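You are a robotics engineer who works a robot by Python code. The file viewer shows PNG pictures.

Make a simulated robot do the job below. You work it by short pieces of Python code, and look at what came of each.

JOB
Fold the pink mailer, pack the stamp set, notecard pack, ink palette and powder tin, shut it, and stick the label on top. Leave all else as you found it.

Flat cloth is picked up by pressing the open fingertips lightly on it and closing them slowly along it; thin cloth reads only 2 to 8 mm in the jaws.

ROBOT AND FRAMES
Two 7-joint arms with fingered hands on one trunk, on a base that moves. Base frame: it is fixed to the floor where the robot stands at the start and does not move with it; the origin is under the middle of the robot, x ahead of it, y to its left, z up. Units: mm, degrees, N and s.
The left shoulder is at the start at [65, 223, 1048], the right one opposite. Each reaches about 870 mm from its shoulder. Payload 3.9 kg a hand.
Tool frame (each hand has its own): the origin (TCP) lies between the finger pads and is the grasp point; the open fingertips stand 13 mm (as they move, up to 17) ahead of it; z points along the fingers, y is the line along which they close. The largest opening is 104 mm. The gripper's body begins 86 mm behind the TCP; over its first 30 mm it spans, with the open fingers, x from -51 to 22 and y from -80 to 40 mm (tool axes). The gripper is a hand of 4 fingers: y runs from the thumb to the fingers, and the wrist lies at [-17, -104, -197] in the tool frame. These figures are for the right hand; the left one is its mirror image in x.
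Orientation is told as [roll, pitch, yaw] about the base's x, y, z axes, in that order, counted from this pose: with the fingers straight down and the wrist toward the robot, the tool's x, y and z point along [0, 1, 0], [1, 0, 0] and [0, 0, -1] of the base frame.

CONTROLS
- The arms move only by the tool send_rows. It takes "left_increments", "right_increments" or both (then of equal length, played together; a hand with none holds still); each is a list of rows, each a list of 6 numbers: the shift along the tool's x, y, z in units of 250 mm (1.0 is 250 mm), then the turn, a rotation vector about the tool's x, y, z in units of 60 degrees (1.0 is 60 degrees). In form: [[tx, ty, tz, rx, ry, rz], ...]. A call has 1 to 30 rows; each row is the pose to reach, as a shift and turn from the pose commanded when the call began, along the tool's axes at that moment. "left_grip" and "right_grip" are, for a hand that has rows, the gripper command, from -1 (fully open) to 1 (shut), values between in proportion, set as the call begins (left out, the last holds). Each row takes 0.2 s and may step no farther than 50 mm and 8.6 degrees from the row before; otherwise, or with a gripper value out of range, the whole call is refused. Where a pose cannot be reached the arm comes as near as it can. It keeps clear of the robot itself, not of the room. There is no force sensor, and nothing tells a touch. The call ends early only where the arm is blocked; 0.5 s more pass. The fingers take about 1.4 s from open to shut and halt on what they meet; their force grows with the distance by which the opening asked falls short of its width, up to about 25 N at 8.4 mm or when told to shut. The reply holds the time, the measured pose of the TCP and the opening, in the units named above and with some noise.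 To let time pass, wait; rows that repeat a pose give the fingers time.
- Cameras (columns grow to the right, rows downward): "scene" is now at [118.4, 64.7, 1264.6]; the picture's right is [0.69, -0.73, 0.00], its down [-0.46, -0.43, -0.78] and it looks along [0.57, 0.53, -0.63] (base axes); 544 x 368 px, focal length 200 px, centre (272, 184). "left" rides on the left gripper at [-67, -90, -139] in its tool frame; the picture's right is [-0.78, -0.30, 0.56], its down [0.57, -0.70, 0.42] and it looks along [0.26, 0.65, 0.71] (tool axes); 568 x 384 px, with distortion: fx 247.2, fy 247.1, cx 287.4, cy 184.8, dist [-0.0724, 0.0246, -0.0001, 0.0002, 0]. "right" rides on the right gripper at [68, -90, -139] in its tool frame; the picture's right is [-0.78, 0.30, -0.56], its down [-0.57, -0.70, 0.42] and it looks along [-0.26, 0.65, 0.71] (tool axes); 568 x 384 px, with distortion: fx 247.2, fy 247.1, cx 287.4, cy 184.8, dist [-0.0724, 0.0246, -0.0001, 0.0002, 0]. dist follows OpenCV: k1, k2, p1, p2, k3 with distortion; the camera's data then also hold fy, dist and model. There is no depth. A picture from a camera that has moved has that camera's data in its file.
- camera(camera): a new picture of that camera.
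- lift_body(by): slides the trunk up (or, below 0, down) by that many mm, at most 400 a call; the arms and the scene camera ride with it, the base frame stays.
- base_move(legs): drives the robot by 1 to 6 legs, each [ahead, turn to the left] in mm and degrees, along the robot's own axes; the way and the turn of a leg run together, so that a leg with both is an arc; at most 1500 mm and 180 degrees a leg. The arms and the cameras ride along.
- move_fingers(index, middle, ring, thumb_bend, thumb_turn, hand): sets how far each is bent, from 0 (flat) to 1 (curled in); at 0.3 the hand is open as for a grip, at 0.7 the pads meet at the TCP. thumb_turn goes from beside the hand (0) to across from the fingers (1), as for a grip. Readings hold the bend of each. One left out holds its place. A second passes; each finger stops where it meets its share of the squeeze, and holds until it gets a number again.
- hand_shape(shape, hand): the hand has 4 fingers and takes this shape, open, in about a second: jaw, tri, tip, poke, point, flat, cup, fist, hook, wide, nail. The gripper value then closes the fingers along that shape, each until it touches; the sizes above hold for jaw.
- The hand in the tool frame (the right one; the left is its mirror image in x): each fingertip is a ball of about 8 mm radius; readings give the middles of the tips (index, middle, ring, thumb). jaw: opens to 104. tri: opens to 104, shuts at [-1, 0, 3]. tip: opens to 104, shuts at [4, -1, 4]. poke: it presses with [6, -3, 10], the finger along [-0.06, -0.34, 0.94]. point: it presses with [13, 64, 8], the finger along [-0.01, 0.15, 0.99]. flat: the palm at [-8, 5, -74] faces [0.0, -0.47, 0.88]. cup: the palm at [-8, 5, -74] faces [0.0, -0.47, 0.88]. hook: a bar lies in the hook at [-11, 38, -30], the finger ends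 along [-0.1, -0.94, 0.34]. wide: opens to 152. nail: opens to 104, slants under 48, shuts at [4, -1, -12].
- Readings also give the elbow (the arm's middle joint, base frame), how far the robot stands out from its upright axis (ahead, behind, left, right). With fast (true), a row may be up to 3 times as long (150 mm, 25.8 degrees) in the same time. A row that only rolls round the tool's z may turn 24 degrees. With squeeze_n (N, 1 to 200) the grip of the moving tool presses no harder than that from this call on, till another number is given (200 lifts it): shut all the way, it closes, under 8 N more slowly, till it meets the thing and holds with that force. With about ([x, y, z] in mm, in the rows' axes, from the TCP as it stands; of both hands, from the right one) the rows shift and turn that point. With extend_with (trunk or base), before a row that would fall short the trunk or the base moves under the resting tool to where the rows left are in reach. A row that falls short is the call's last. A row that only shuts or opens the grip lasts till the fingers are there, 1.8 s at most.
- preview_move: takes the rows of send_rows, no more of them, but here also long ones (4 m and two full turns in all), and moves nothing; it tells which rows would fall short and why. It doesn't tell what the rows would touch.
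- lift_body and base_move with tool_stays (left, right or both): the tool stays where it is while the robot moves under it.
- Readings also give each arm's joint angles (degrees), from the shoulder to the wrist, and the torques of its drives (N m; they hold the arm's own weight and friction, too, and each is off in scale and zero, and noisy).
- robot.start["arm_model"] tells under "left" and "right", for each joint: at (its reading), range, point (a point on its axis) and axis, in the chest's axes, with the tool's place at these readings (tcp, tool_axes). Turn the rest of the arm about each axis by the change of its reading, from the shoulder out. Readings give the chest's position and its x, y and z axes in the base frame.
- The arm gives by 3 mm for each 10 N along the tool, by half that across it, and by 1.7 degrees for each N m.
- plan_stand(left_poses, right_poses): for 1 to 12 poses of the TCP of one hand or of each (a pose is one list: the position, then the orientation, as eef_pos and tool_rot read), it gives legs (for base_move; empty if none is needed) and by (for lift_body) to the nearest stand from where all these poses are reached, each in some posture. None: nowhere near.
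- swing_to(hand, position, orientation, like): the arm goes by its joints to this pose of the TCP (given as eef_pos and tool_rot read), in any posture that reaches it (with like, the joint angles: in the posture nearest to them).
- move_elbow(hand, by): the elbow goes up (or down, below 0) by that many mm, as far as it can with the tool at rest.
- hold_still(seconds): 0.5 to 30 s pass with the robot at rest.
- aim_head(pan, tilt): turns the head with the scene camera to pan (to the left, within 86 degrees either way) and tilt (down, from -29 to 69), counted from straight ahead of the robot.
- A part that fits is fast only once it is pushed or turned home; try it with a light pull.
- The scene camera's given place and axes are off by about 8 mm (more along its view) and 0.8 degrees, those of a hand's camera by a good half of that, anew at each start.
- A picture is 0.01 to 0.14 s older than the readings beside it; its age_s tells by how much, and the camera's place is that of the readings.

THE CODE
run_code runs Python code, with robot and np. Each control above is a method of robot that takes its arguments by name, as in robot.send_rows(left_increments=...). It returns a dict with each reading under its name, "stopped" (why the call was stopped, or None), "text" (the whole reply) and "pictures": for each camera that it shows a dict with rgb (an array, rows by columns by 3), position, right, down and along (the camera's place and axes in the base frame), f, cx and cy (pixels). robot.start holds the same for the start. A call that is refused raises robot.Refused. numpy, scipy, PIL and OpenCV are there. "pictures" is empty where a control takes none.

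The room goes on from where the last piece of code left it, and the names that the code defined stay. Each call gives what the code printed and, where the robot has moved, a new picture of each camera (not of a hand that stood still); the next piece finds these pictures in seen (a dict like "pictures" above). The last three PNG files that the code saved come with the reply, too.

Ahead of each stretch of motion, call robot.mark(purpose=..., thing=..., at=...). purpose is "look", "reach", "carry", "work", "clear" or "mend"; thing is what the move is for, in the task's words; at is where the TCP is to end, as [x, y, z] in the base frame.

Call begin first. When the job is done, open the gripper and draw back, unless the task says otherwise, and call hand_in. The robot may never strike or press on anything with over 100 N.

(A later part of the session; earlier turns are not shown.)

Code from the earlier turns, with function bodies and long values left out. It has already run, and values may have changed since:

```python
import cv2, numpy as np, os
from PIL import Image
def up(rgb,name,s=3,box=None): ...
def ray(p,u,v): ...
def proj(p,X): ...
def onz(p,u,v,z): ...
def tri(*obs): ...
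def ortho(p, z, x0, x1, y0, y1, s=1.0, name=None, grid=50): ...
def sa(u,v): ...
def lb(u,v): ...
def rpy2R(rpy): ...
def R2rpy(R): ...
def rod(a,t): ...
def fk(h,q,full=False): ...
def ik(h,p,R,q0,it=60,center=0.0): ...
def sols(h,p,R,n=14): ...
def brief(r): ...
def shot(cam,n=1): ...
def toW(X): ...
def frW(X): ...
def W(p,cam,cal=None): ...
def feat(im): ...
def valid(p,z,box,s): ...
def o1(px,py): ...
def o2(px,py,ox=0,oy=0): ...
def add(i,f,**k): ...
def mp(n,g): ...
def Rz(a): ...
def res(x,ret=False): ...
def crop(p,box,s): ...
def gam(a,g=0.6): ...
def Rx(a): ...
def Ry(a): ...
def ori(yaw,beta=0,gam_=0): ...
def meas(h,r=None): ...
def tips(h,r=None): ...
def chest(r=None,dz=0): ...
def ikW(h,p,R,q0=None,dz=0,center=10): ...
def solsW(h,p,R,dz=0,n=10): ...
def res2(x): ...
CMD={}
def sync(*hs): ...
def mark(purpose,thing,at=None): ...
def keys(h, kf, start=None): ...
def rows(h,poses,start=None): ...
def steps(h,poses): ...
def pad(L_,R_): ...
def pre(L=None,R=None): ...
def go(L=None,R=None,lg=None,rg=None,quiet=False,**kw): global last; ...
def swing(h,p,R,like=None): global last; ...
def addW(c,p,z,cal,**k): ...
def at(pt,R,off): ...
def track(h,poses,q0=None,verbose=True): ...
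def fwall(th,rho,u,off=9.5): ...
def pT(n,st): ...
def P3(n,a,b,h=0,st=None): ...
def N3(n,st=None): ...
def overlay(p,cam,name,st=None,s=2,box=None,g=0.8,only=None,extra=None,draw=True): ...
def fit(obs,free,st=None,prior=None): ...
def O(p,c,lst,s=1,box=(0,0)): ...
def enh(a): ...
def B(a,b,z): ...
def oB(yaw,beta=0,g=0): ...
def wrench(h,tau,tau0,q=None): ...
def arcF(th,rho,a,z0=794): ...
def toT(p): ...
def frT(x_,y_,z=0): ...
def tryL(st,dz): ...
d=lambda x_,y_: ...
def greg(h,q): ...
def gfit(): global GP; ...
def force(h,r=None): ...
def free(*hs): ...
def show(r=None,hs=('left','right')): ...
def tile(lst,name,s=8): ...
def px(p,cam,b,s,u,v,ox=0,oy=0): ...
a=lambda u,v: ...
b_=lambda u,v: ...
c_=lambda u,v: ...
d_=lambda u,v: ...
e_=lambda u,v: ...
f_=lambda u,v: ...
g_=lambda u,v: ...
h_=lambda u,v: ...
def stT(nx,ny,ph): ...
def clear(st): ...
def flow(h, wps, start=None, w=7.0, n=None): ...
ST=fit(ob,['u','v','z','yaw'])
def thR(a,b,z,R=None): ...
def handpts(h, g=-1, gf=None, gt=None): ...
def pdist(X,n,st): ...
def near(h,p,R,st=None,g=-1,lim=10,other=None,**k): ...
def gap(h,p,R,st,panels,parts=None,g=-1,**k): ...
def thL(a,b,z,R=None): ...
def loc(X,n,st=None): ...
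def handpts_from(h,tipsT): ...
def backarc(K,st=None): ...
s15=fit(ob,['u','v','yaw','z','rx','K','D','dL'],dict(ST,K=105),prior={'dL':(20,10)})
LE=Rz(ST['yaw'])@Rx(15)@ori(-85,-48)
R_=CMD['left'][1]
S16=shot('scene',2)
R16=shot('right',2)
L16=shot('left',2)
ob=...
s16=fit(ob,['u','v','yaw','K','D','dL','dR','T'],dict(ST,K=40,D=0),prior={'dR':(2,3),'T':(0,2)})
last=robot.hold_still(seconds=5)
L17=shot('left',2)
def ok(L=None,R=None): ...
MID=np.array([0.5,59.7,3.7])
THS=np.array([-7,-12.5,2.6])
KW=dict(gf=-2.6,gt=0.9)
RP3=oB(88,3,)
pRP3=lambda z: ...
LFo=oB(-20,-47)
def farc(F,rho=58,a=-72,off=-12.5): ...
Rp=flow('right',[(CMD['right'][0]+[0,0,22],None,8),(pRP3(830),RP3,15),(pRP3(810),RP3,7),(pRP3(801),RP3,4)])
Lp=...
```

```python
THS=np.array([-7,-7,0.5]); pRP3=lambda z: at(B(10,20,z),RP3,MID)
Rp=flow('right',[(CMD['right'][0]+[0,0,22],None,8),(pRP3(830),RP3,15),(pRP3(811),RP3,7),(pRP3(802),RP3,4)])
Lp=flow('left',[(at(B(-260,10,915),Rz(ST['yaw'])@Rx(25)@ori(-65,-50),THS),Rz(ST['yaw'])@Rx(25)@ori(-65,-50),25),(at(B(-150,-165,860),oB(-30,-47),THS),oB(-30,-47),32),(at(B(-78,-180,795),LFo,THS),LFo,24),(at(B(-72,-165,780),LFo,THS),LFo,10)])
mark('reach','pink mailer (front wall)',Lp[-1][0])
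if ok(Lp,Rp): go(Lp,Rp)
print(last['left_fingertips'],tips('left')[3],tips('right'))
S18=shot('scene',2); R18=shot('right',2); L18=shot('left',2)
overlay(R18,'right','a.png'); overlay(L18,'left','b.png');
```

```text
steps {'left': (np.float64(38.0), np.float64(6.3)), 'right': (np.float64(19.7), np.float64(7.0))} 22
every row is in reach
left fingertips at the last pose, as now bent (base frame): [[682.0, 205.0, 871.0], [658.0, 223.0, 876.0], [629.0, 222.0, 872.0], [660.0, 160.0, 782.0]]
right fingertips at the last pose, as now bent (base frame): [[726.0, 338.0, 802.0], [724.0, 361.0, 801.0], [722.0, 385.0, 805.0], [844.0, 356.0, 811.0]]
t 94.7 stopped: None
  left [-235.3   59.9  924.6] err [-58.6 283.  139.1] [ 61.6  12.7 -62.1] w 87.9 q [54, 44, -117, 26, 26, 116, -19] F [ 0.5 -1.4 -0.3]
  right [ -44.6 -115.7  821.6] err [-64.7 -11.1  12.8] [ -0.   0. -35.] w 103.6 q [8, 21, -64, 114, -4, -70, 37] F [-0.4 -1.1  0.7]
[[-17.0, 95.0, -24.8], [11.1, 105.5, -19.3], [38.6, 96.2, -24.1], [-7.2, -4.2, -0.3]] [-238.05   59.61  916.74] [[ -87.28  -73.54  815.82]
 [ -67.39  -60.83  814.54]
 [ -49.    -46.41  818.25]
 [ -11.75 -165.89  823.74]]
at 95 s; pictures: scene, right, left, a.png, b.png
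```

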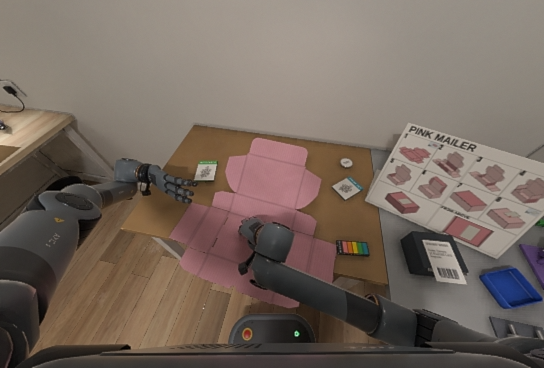

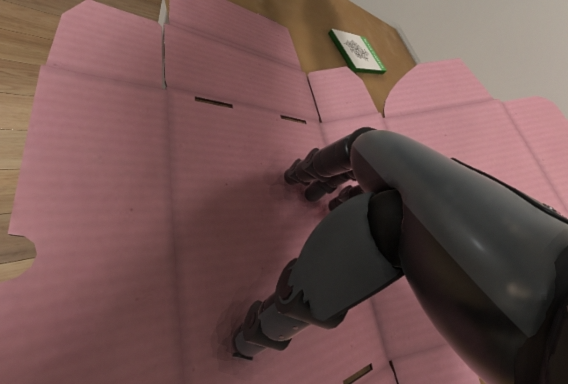

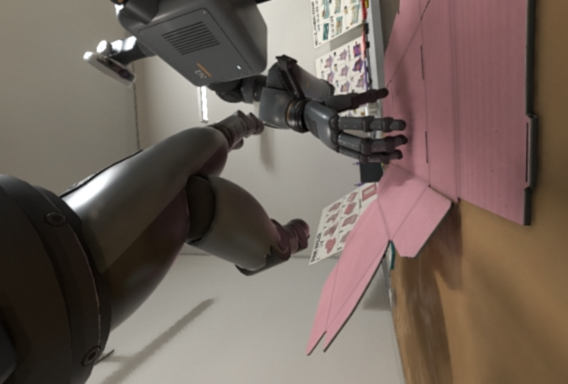

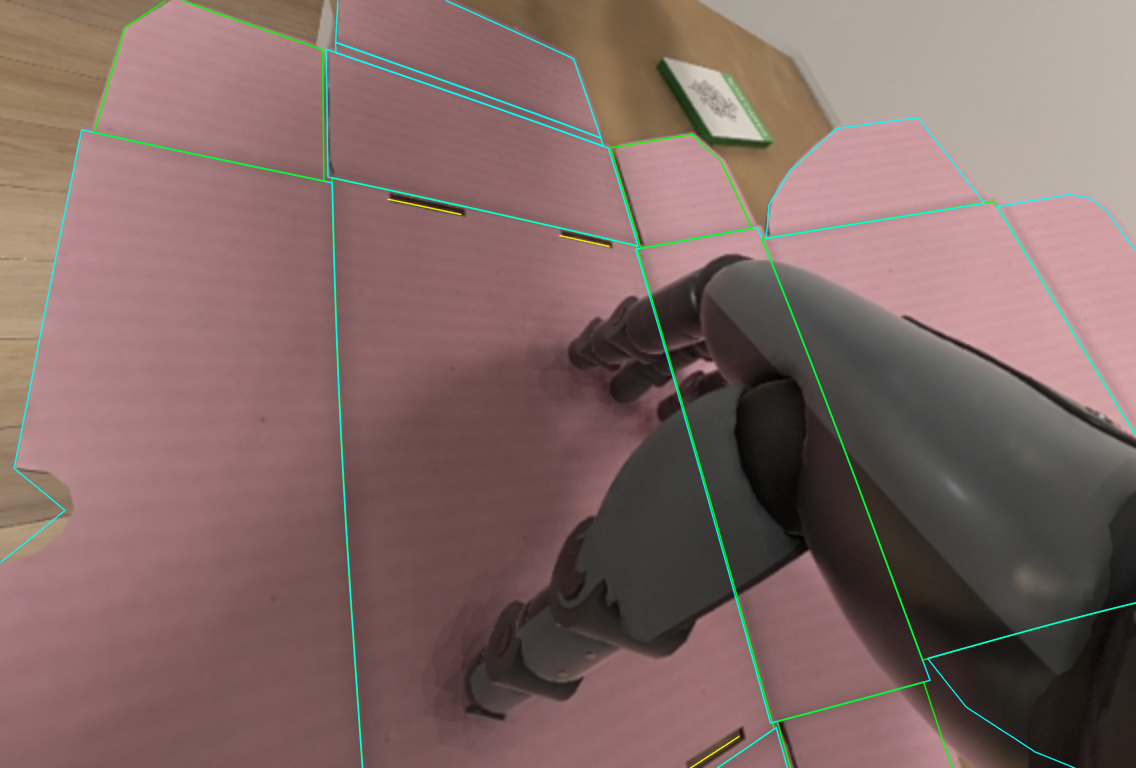

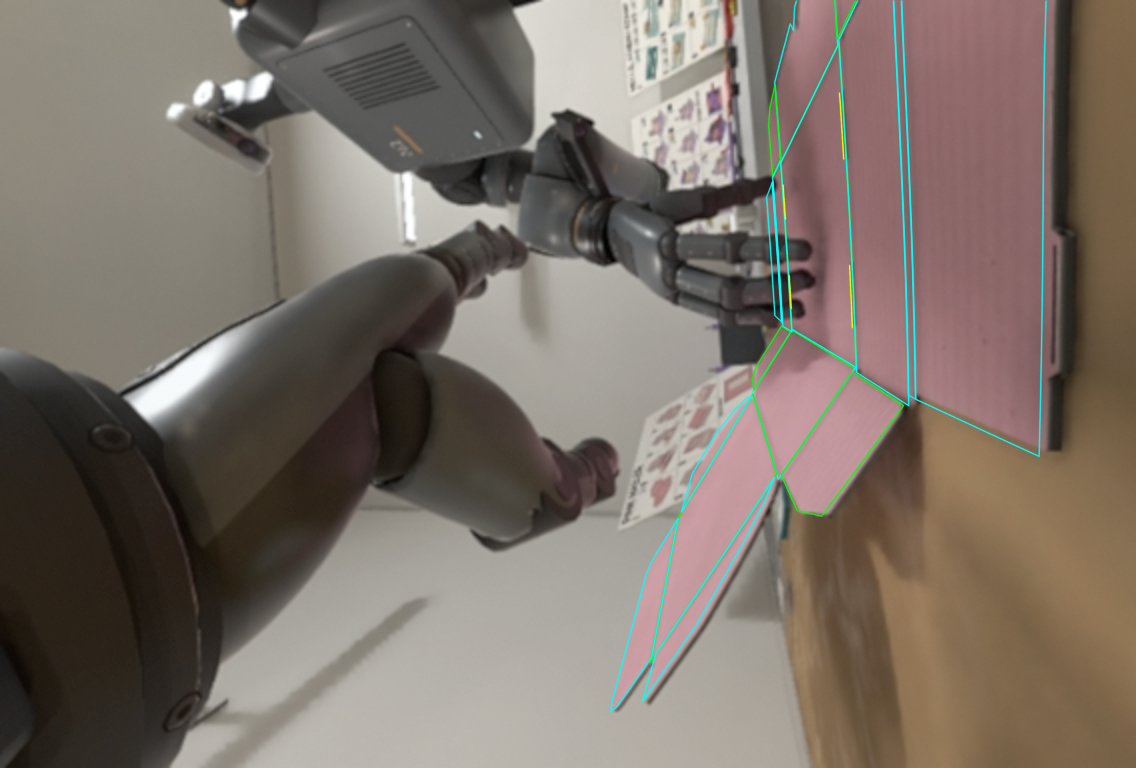

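```python
print(last['text'][-700:]); print([k for k in last if k not in robot.start])
CMD['right']=Rp[0]; sync('left'); print(meas('right')[0]-CMD['right'][0], meas('left')[0]-Lp[0][0])
Rp=flow('right',[(CMD['right'][0]+[0,0,14],None,8),(pRP3(830),RP3,15),(pRP3(811),RP3,7),(pRP3(802),RP3,4)])
Lp=flow('left',[(CMD['left'][0]+[-5,-60,15],None,25),(at(B(-215,-110,900),Rz(ST['yaw'])@Rx(22)@ori(-55,-50),THS),Rz(ST['yaw'])@Rx(22)@ori(-55,-50),30),(at(B(-130,-175,850),oB(-28,-47),THS),oB(-28,-47),28),(at(B(-78,-180,795),LFo,THS),LFo,24),(at(B(-72,-165,780),LFo,THS),LFo,10)])
track('left',Lp); ok(Lp,Rp)
```

```text
[0.3, 0.31, 0.3, 0.29, 0.98]
right_fingertips: [[12.1, 59.0, 2.7], [-11.5, 58.6, 4.0], [-34.8, 60.2, 0.2], [0.5, -60.0, 1.0]]
right_joint angles: [8.1, 21.1, -64.1, 114.4, -3.5, -70.2, 37.0]
right_joint torques: [8.12, -5.29, 3.45, 11.2, -1.15, 0.44, -0.01]
right_elbow: [1159.3, 233.4, 984.2]
left joints allow a turn about the tool's z of: [190.0, 0.0]
right joints allow a turn about the tool's z of: [60.0, -240.0]
trunk travel left (down, up): [-710.0, 230.0]
robot x, y, heading: [936.4, -2.6, 113.5]
stands out: [632.0, 242.0, 532.0, 368.0]
chest position: [934.2, -2.6, 1257.6]
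chest axes: [[-0.3966, 0.918, 0.0], [-0.918, -0.3966, 0.0002], [0.0001, 0.0001, 1.0]]
head pan, tilt: [0.1, 52.1]
['left hand out of reach, approached as far as the arm can', "left joints allow a turn about the tool's z of", "right joints allow a turn about the tool's z of"]
[ 1.12 -1.14 -0.6 ] [6.39 1.34 0.41]
0 [56, 54, -113, 44, 19, 108, -21] 0.0 [-394. -198. 1168.]
3 [52, 69, -108, 67, 15, 99, -20] 0.0 [-445. -243. 1203.]
6 [43, 78, -106, 80, 21, 95, -12] 0.0 [-474. -292. 1213.]
9 [33, 85, -106, 90, 29, 91, -5] 0.0 [-489. -331. 1224.]
12 [24, 92, -105, 108, 38, 77, -10] 0.0 [-499. -368. 1248.]
15 [16, 93, -103, 123, 54, 64, -22] 0.0 [-501. -385. 1249.]
18 [9, 82, -100, 120, 63, 65, -34] 0.0 [-494. -390. 1190.]
21 [6, 76, -97, 117, 66, 64, -37] 0.0 [-485. -394. 1161.]
22 [6, 76, -96, 116, 66, 63, -37] 0.0 [-484. -393. 1158.]
steps {'left': (np.float64(22.2), np.float64(7.0)), 'right': (np.float64(19.7), np.float64(7.0))} 23
every row is in reach
left fingertips at the last pose, as now bent (base frame): [[684.0, 204.0, 872.0], [659.0, 222.0, 877.0], [630.0, 220.0, 873.0], [662.0, 159.0, 783.0]]
right fingertips at the last pose, as now bent (base frame): [[726.0, 338.0, 803.0], [725.0, 361.0, 802.0], [722.0, 385.0, 806.0], [844.0, 356.0, 811.0]]
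at 95 s; pictures: scene
```

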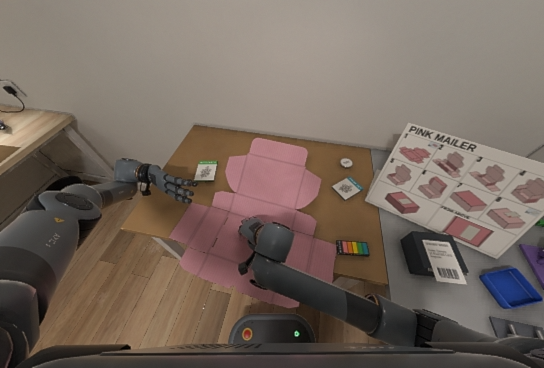

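```python
def go(L=None,R=None,lg=None,rg=None,quiet=False,**kw):
    global last
    d,n=pad(L,R)
    for h,v in d.items():
        st=steps(h,v); assert st[0]<=50 and st[1]<=8.6,(h,st)
    for i in range(0,n,30):
        a={h+'_increments':rows(h,v[i:i+30]) for h,v in d.items()}
        if lg is not None: a['left_grip']=float(lg)
        if rg is not None: a['right_grip']=float(rg)
        last=robot.send_rows(**a,**kw)
        odd=[k for k in last if k not in robot.start and 'allow a turn' not in k]
        if last['stopped'] or any('reach' in k for k in odd):
            print('ENDED EARLY',last['stopped'],{k:last[k] for k in odd})
            for h in d: sync(h)
            show(hs=tuple(d)); raise RuntimeError('call ended early')
        if odd: print('note',{k:last[k] for k in odd})
        for h,v in d.items(): CMD[h]=v[i:i+30][-1]
    if not quiet: show(hs=tuple(d))
    return last
mark('reach','pink mailer (front wall)',Lp[-1][0])
go(Lp,Rp); free('left')
print(last['left_fingertips'],tips('left')[3],tips('right'))
S18=shot('scene',2); R18=shot('right',2); L18=shot('left',2)
overlay(R18,'right','a.png'); overlay(L18,'left','b.png');
```

```text
t 100.4 stopped: None
  left [-174.8 -224.7  787.3] err [ 1.8 -1.6  1.8] [-0.  -0.2 -0. ] w 87.9 q [24, 73, -117, 117, 74, 72, -40] F [-0.2 -0.2  0.7]
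  right [  18.1 -105.   815.9] err [-2.  -0.3  7.1] [1.3 1.7 0. ] w 103.8 q [17, 41, -60, 121, 34, -54, -2] F [ -2.9   1.4 -17.5]
gravity fit [20.47  5.62 16.35  4.08 15.02] 0.99
[[-17.0, 95.0, -24.8], [11.1, 105.5, -19.3], [38.6, 96.2, -24.1], [-7.2, -4.2, -0.3]] [-171.22 -231.68  784.44] [[ -41.2   -94.79  812.15]
 [ -35.19  -72.23  811.75]
 [ -25.34  -50.67  815.12]
 [  73.84 -127.21  815.84]]
at 100 s; pictures: scene, right, left, a.png, b.png
```

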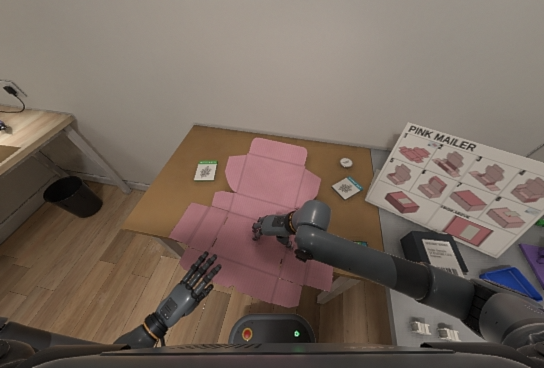

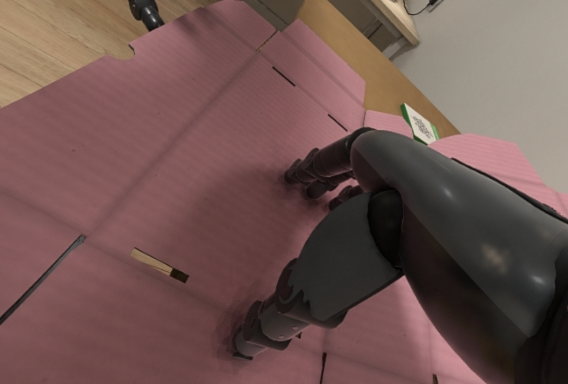

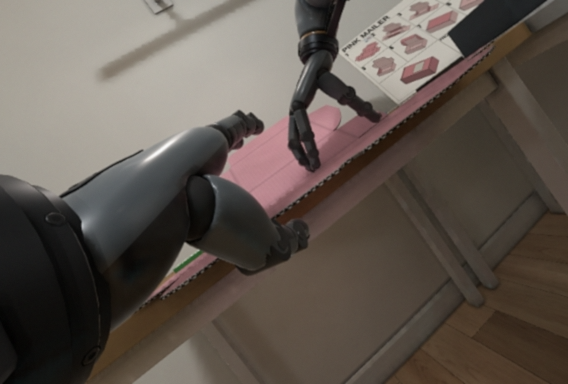

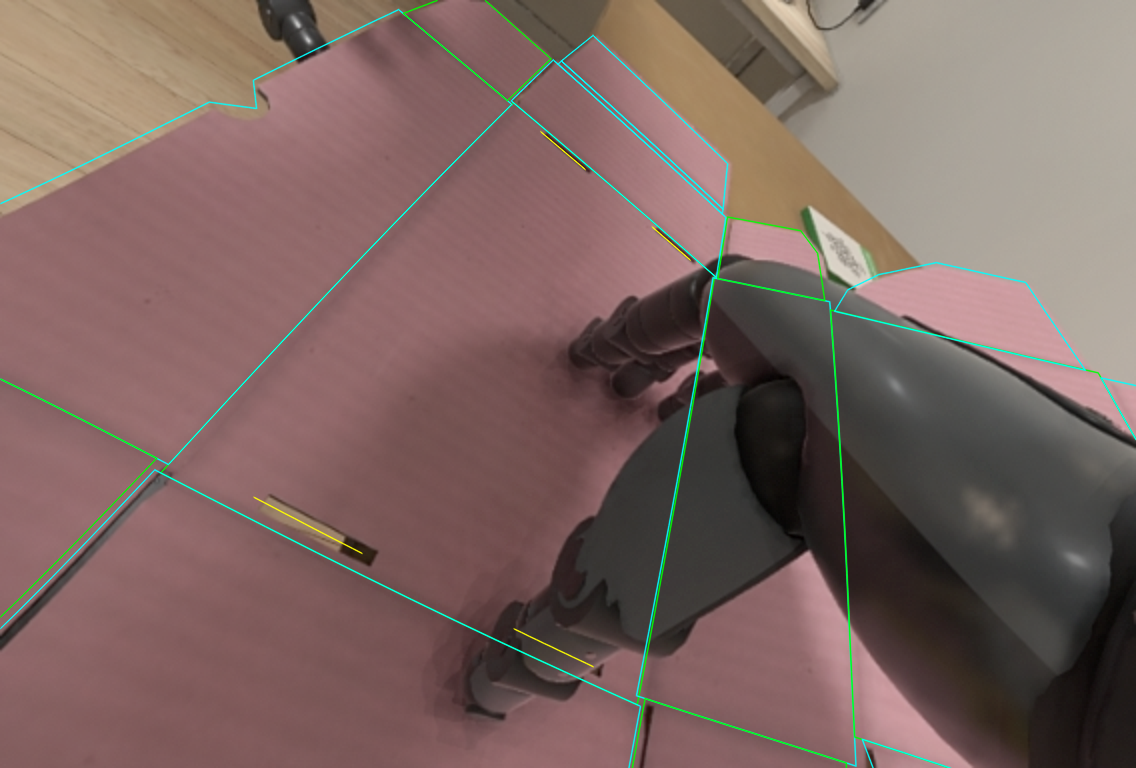

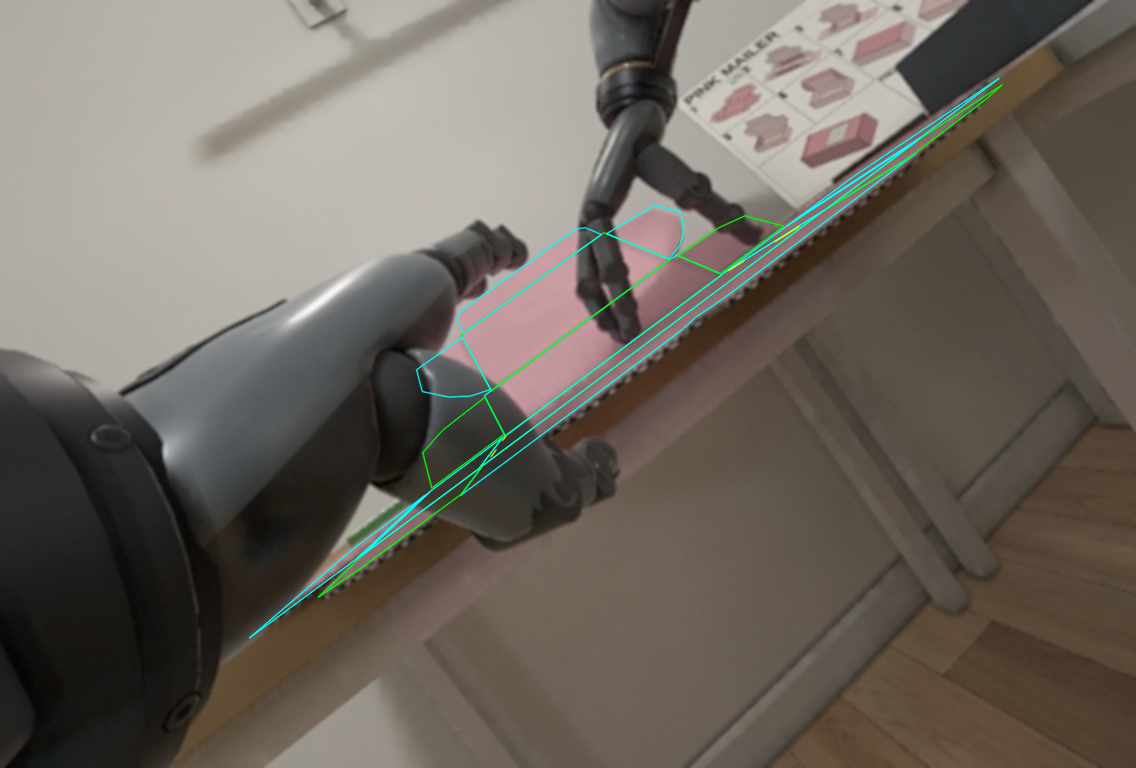

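```python
ST['v']+=1.5; THS=np.array([-7.2,-4.2,-0.3])
offF=lambda F:np.interp(F,[0,40,130,175],[-19,-13,-13,-11])
Lp=keys('left',[(3,farc(0,off=-21),LFo)]+[(4+i,farc(F,off=offF(F)),LFo) for i,F in enumerate(range(8,105,8))])
mark('work','pink mailer (fold the front wall over)',Lp[-1][0])
go(Lp); show(hs=('right',)); print(last['left_fingertips'][3])
R19=shot('right',1); overlay(R19,'right','a.png',dict(ST,F=104))
for i in range(8):
    last=robot.hold_still(seconds=0.8); print(last['t'],force('left'),last['left_joint torques'],last['left_fingertips'][3])
```

```text
t 104.1 stopped: None
  left [-148.4 -139.7  864.5] err [-0.2 -1.1  1.1] [-0.4  0.  -0.2] w 95.3 q [35, 83, -110, 132, 85, 59, -42] F [1.6 3.  4.5]
t 104.1 stopped: None
  right [  19.7 -100.4  816.7] err [-0.4  4.2  7.9] [ 1.5  1.4 -0.4] w 103.8 q [16, 41, -60, 120, 34, -54, -1] F [ -2.   -6.2 -14.8]
[-7.4, -11.4, 1.6]
104.9 [2.  3.5 3.7] [5.21, 6.95, 6.33, 3.49, -2.13, 2.21, 0.05] [-7.4, -11.4, 1.6]
105.7 [2.1 3.3 3.2] [5.12, 6.79, 6.06, 3.41, -2.07, 2.13, 0.04] [-6.6, -11.0, 2.4]
106.5 [1.6 3.2 3.3] [5.19, 7.17, 6.0, 3.4, -1.99, 2.1, 0.04] [-6.6, -11.0, 2.4]
107.3 [1.6 3.5 3.1] [5.14, 7.08, 6.04, 3.26, -1.99, 2.16, 0.02] [-7.3, -9.8, 0.5]
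108.1 [1.7 2.9 3.4] [5.15, 7.12, 5.87, 3.48, -2.0, 2.06, 0.04] [-7.3, -9.8, 0.5]
108.9 [1.4 3.1 3.2] [5.2, 7.33, 5.91, 3.38, -1.92, 2.09, 0.02] [-8.5, -10.1, 1.1]
109.7 [1.2 2.9 3.3] [5.07, 7.36, 5.86, 3.32, -1.93, 2.1, 0.04] [-8.5, -10.1, 1.1]
110.5 [1.3 2.6 3.4] [5.03, 7.43, 5.87, 3.45, -1.97, 2.01, 0.04] [-8.5, -10.1, 1.1]
at 111 s; pictures: scene, right, left, a.png
```

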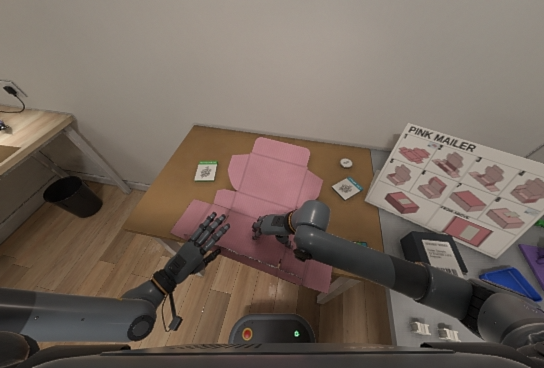

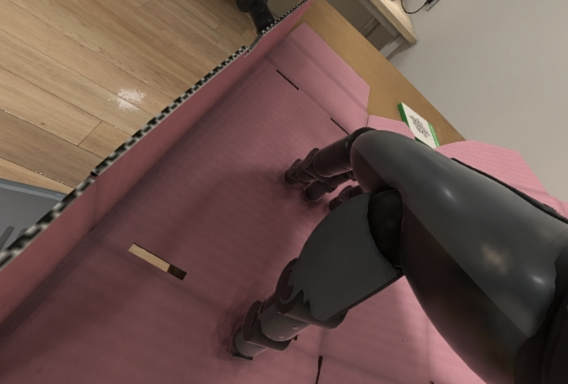

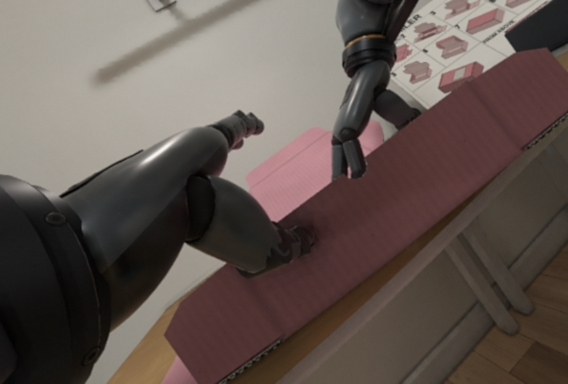

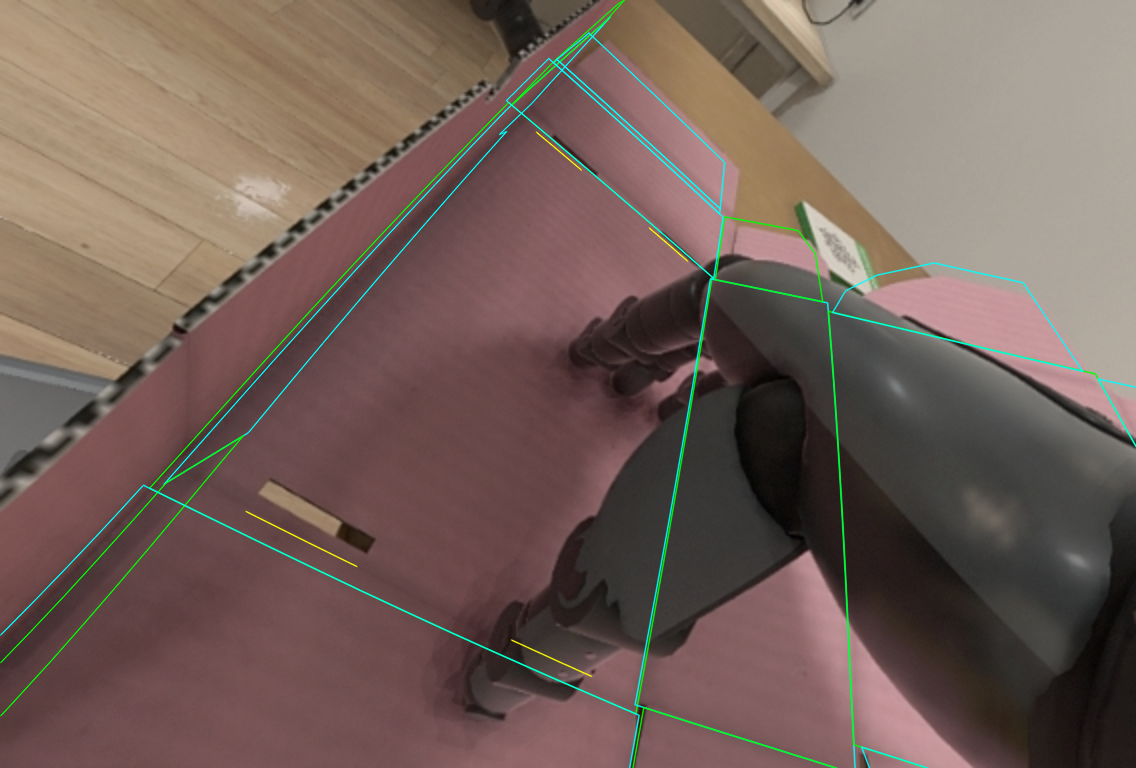

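```python
R20=shot('right',2); L20=shot('left',2)
Image.fromarray(np.hstack([gam(crop(p,(60,0,400,300),2)) for p in(R19,R20)])).save('a.png')
overlay(R20,'right','b.png',s=3,box=(0,0,400,384),draw=False); overlay(L20,'left','c.png',s=3,box=(150,30,568,384),draw=False);
```

```text
at 111 s; pictures: a.png, b.png, c.png
```

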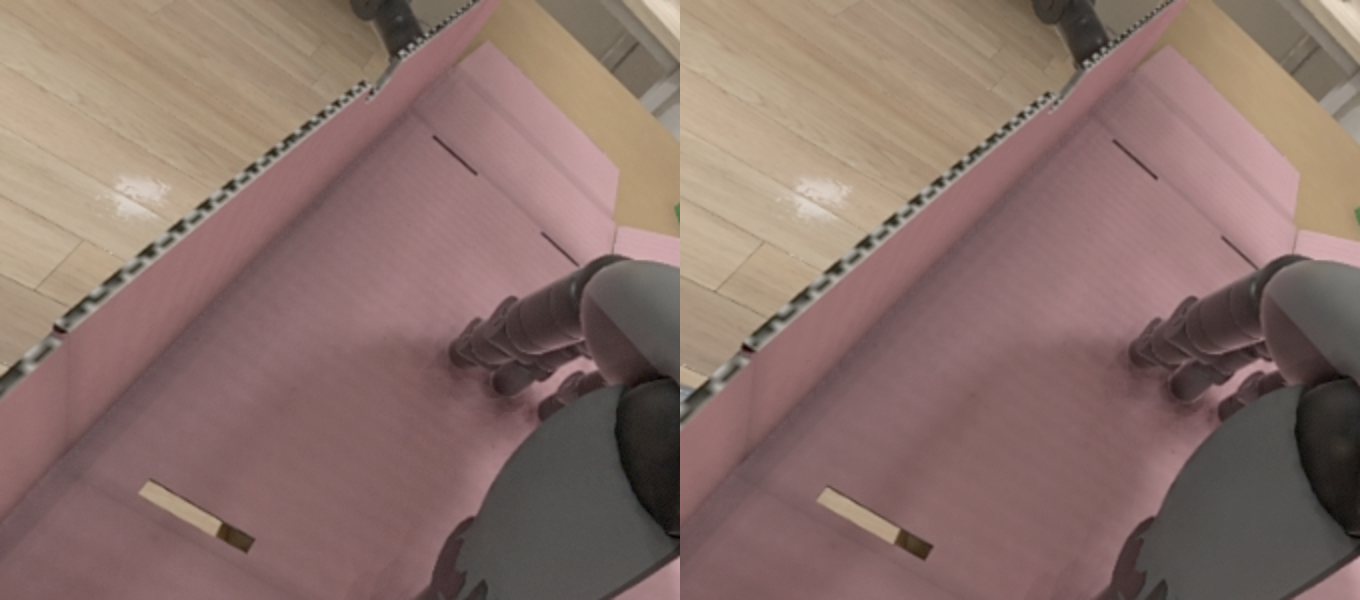

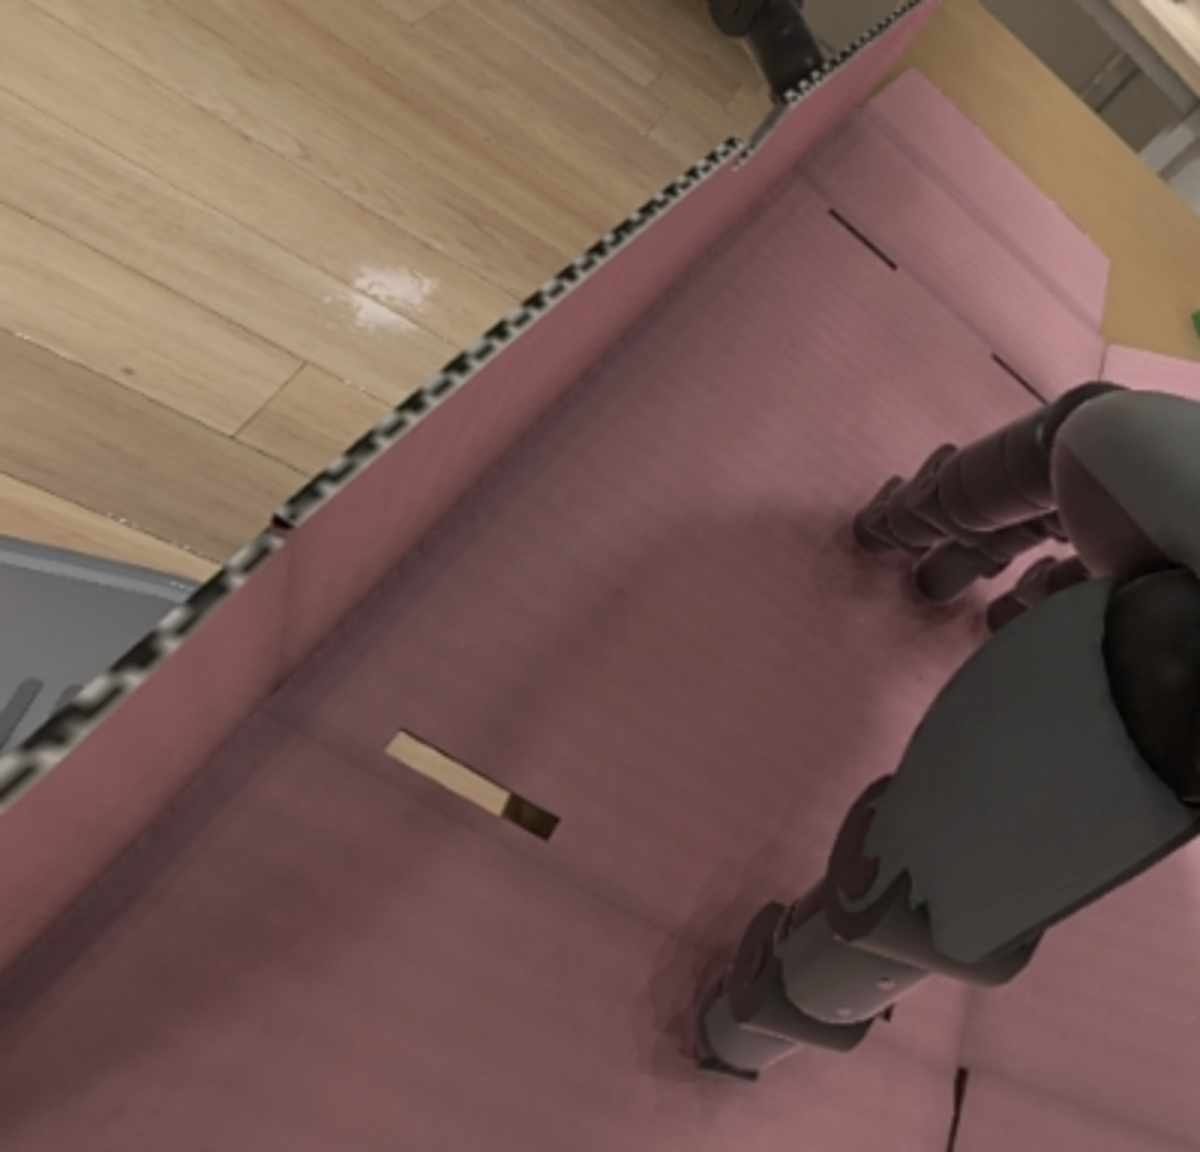

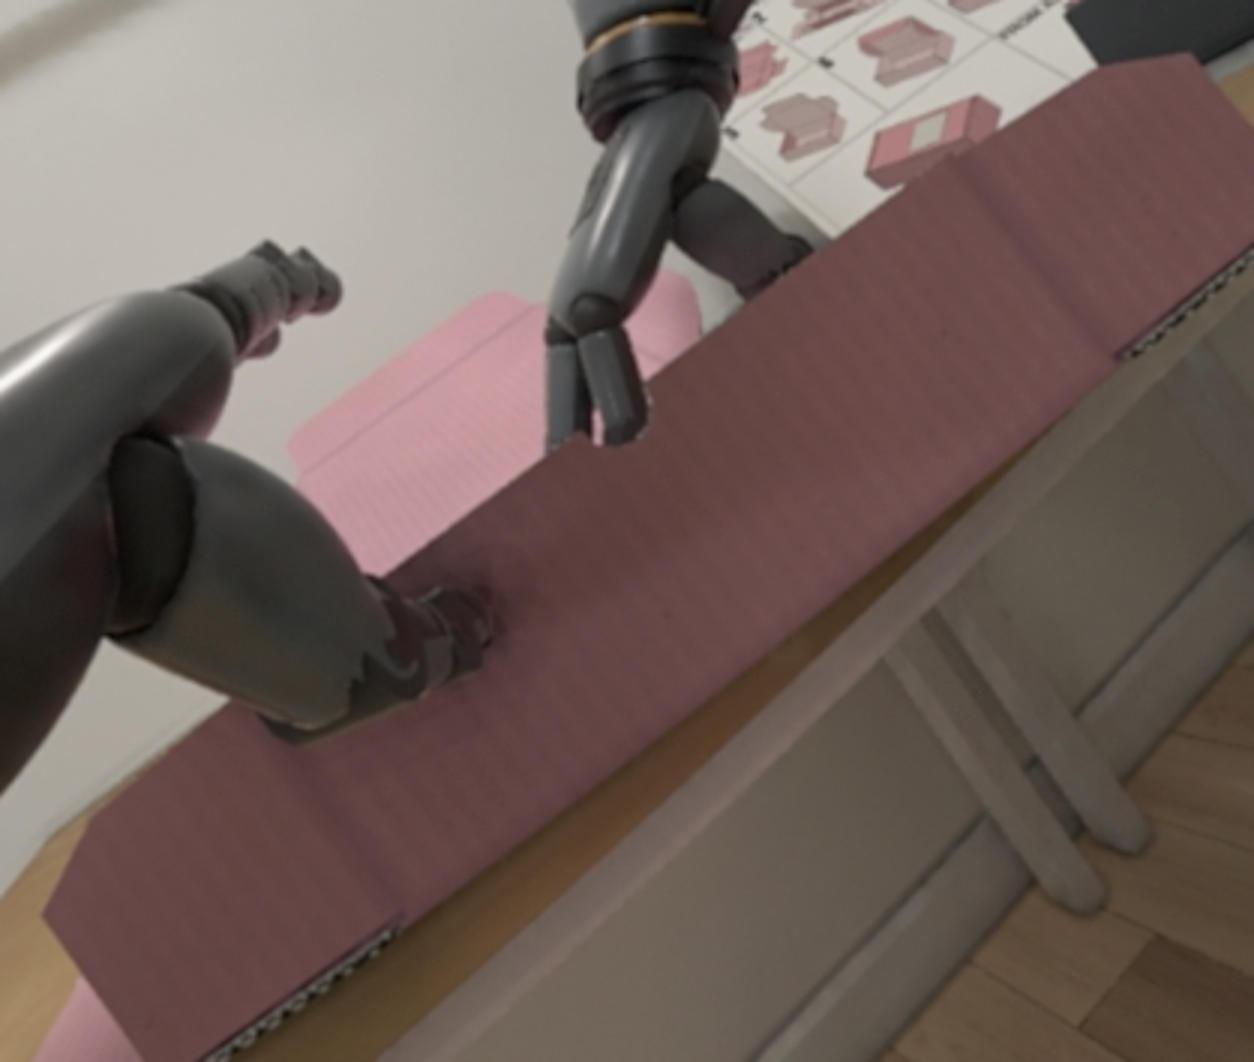

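```python
ob=O(R20,'right',[('B',(115,-58),(394,740)),('B',(115,-26),(554,830)),('B',(-115,-58),(830,210)),('B',(-115,-26),(895,267)),('B',(-115,26),(993,355)),('B',(119,80.5),(963,1070)),('iL',(-272.5,-73.3),(915,68)),('iL',(-272.5,73.3),(1108,260)),('F',(117.5,-151.3),(291,524))],3)
ob+=O(L20,'left',[('eFL',(-193,-135,-3),(43,913)),('eFL',(-168,-146,-3),(88,822)),('eFR',(193,-135,-3),(1190,52)),('eFR',(168,-146,-3),(1100,68)),('F',(-11,-151.3,-3),(583,432)),('F',(11,-151.3,-3),(647,380))],3,(150,30))
s20=fit(ob,['u','v','z','yaw','rx','ry','F'],dict(ST,F=90))
ob=O(R19,'right',[('B',(115,-58),(145,487)),('B',(115,-26),(252,547)),('B',(-115,-58),(433,136)),('B',(-115,-26),(477,175)),('B',(-115,26),(541,233)),('iL',(-272.5,-73.3),(489,41)),('iL',(-272.5,73.3),(618,170)),('F',(117.5,-151.3),(69,330))],2,(60,0))
s19=fit(ob,['u','v','z','yaw','rx','ry','F'],dict(ST,F=90))
print(loc(tips('left')[3],'F',s20))
```

```text
{'u': (-54.5, 0.3), 'v': (-91.4, 0.4), 'z': (804.8, 0.5), 'yaw': (-21.6, 0.1), 'rx': (0.4, 0.4), 'ry': (0.1, 0.1), 'F': (93.7, 0.7)} res [0.4, 0.4, -0.6, -0.1, 0.4, 0.3, 0.4, 0.2, 0.4, -0.1, 0.2, -0.4, -1.2, 0.8, 0.2, 0.8, 2.8, 1.5, -4.0, 1.0, -1.1, 0.1, 4.2, -4.1, 2.2, -2.5, -1.2, -0.3, 0.3, -0.0]
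{'u': (-54.7, 0.6), 'v': (-91.3, 0.4), 'z': (803.8, 1.1), 'yaw': (-21.4, 0.1), 'rx': (-0.3, 0.8), 'ry': (0.2, 0.2), 'F': (91.1, 0.9)} res [0.6, 0.2, -0.7, -0.3, 0.6, -0.3, 0.1, -0.6, 0.5, -0.3, -0.8, 0.3, -0.3, 0.8, -0.1, 0.1]
[ -63.5 -132.2  -13. ]
at 111 s; pictures: none, as the robot has not moved
```

```python
ST.update(u=s20['u'],v=s20['v'],yaw=s20['yaw'],F=94); THS=np.array([-7.5,-10.5,1.3])
Lp=keys('left',[(1+i,farc(F,rho=55,a=-64,off=np.interp(F,[94,170],[-12,-11])),LFo) for i,F in enumerate(range(102,171,8))])
print([loc(t,'B') for t in tips('right')],near('left',*Lp[-1],dict(ST,F=166),other=(meas('right')[0],RP3,-1),**KW))
mark('work','pink mailer (fold the front wall over)',Lp[-1][0])
go(Lp); print(last['left_fingertips'][3],tips('left')[3])
go(keys('left',[(3,farc(179,rho=55,a=-64,off=-11),LFo)]),[(pRP3(805)+[-3,3,0],RP3)]); print(last['left_fingertips'][3],tips('left')[3])
for i in range(5):
    last=robot.hold_still(seconds=1.5); print(last['t'],force('left'),last['left_joint torques'],tips('left')[3])
R21=shot('right',1); overlay(R21,'right','a.png',dict(ST,F=175));
```

```text
[array([10.3,  5.3,  9.8]), array([10.2, 29.1,  9. ]), array([ 9.2, 52.1, 12.9]), array([129.3,  16.6,  13.5])] th/F-:-2 thP/F-:6
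t 112.8 stopped: None
  left [-127.9  -88.1  837.1] err [-1.7 -3.8  4.5] [ 0.3 -0.5 -0. ] w 78.3 q [38, 74, -107, 123, 91, 57, -40] F [  8.2  10.1 -11.9]
[-8.2, 3.3, -4.9] [-122.5   -94.33  842.87]
t 113.9 stopped: None
  left [-127.1  -84.2  828.9] err [-2.2 -3.4  8.4] [ 0.7 -0.9 -0. ] w 71.5 q [38, 71, -106, 120, 90, 58, -39] F [ 11.5   7.9 -18.2]
  right [ 13.8 -94.8 817. ] err [-0.8 -0.1  5.2] [ 1.   1.  -0.2] w 104.1 q [18, 40, -60, 119, 36, -55, -2] F [ -3.9   0.5 -12.9]
[-7.7, 10.4, -8.4] [-120.69  -88.51  842.28]
115.4 [  9.1   7.1 -17. ] [4.61, 4.52, 3.33, 1.51, 0.19, -1.91, -0.24] [-119.73  -88.07  840.28]
116.9 [  7.6   6.5 -17.5] [4.06, 4.8, 2.66, 1.06, 0.54, -1.77, -0.24] [-119.3   -86.68  841.98]
118.4 [  6.8   5.2 -16.3] [3.86, 5.15, 2.48, 1.18, 0.39, -1.7, -0.2] [-119.3   -86.68  841.98]
119.9 [  6.8   5.2 -16.2] [3.87, 5.21, 2.53, 1.19, 0.37, -1.71, -0.19] [-119.3   -86.68  841.98]
121.4 [  6.8   5.  -16.2] [3.75, 5.08, 2.52, 1.23, 0.39, -1.68, -0.19] [-119.3   -86.68  841.98]
at 121 s; pictures: scene, right, left, a.png
```

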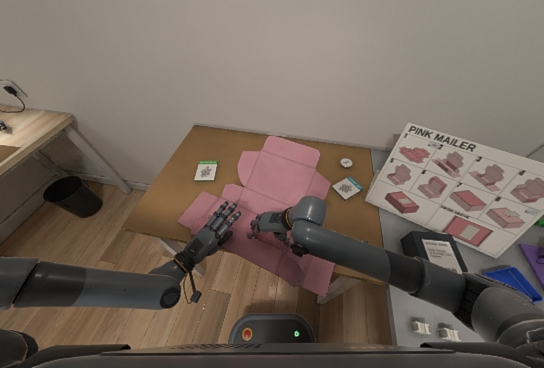

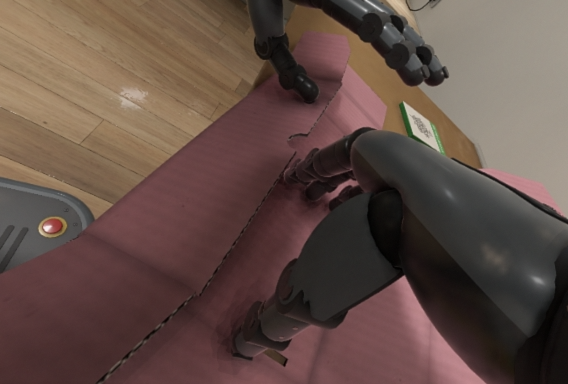

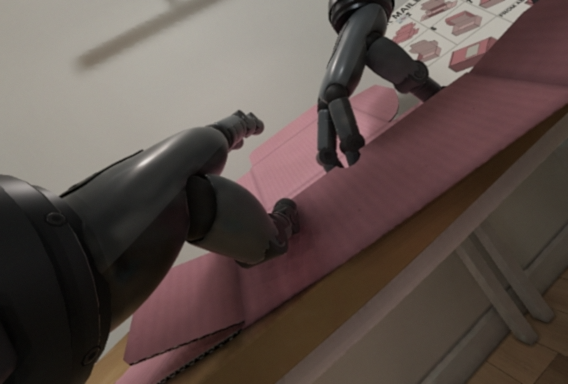

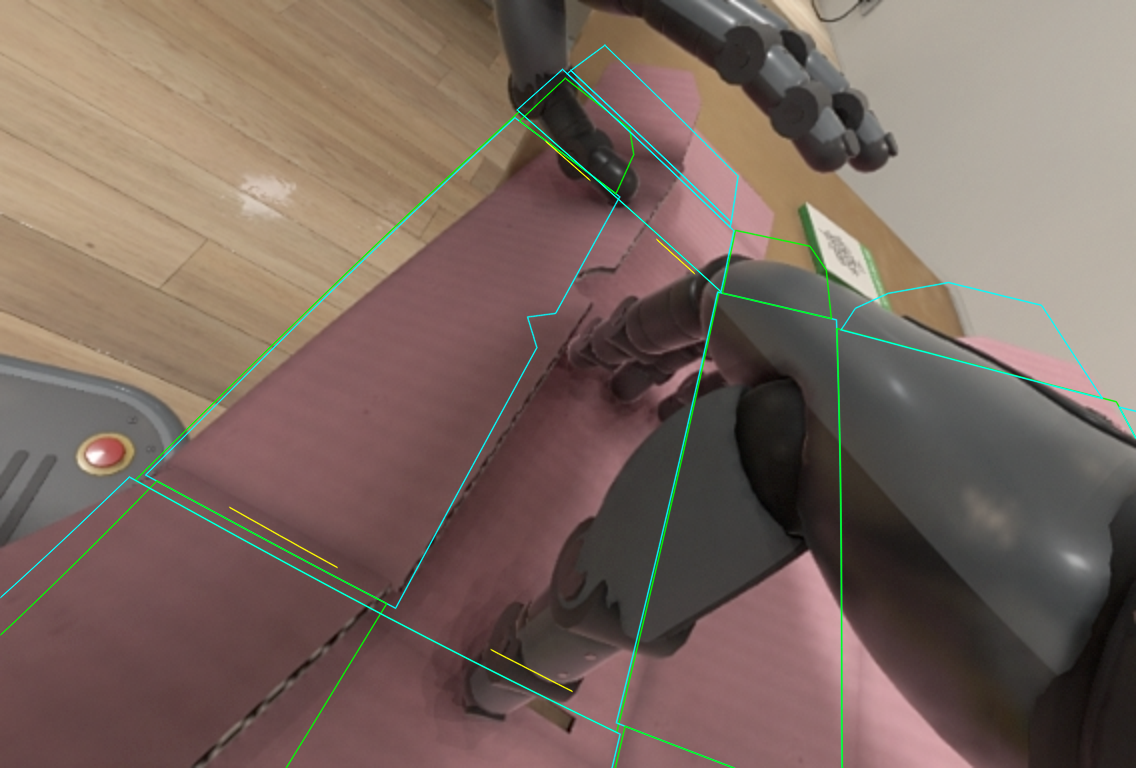

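```python
R21=shot('right',3); L21=shot('left',3); S21=shot('scene',3)
overlay(R21,'right','a.png',s=3,box=(0,0,480,384),draw=False,g=0.6); overlay(L21,'left','b.png',s=3,box=(100,0,568,384),draw=False,g=0.6); overlay(S21,'scene','c.png',s=6,box=(160,120,390,320),draw=False);
```

```text
at 121 s; pictures: a.png, b.png, c.png
```

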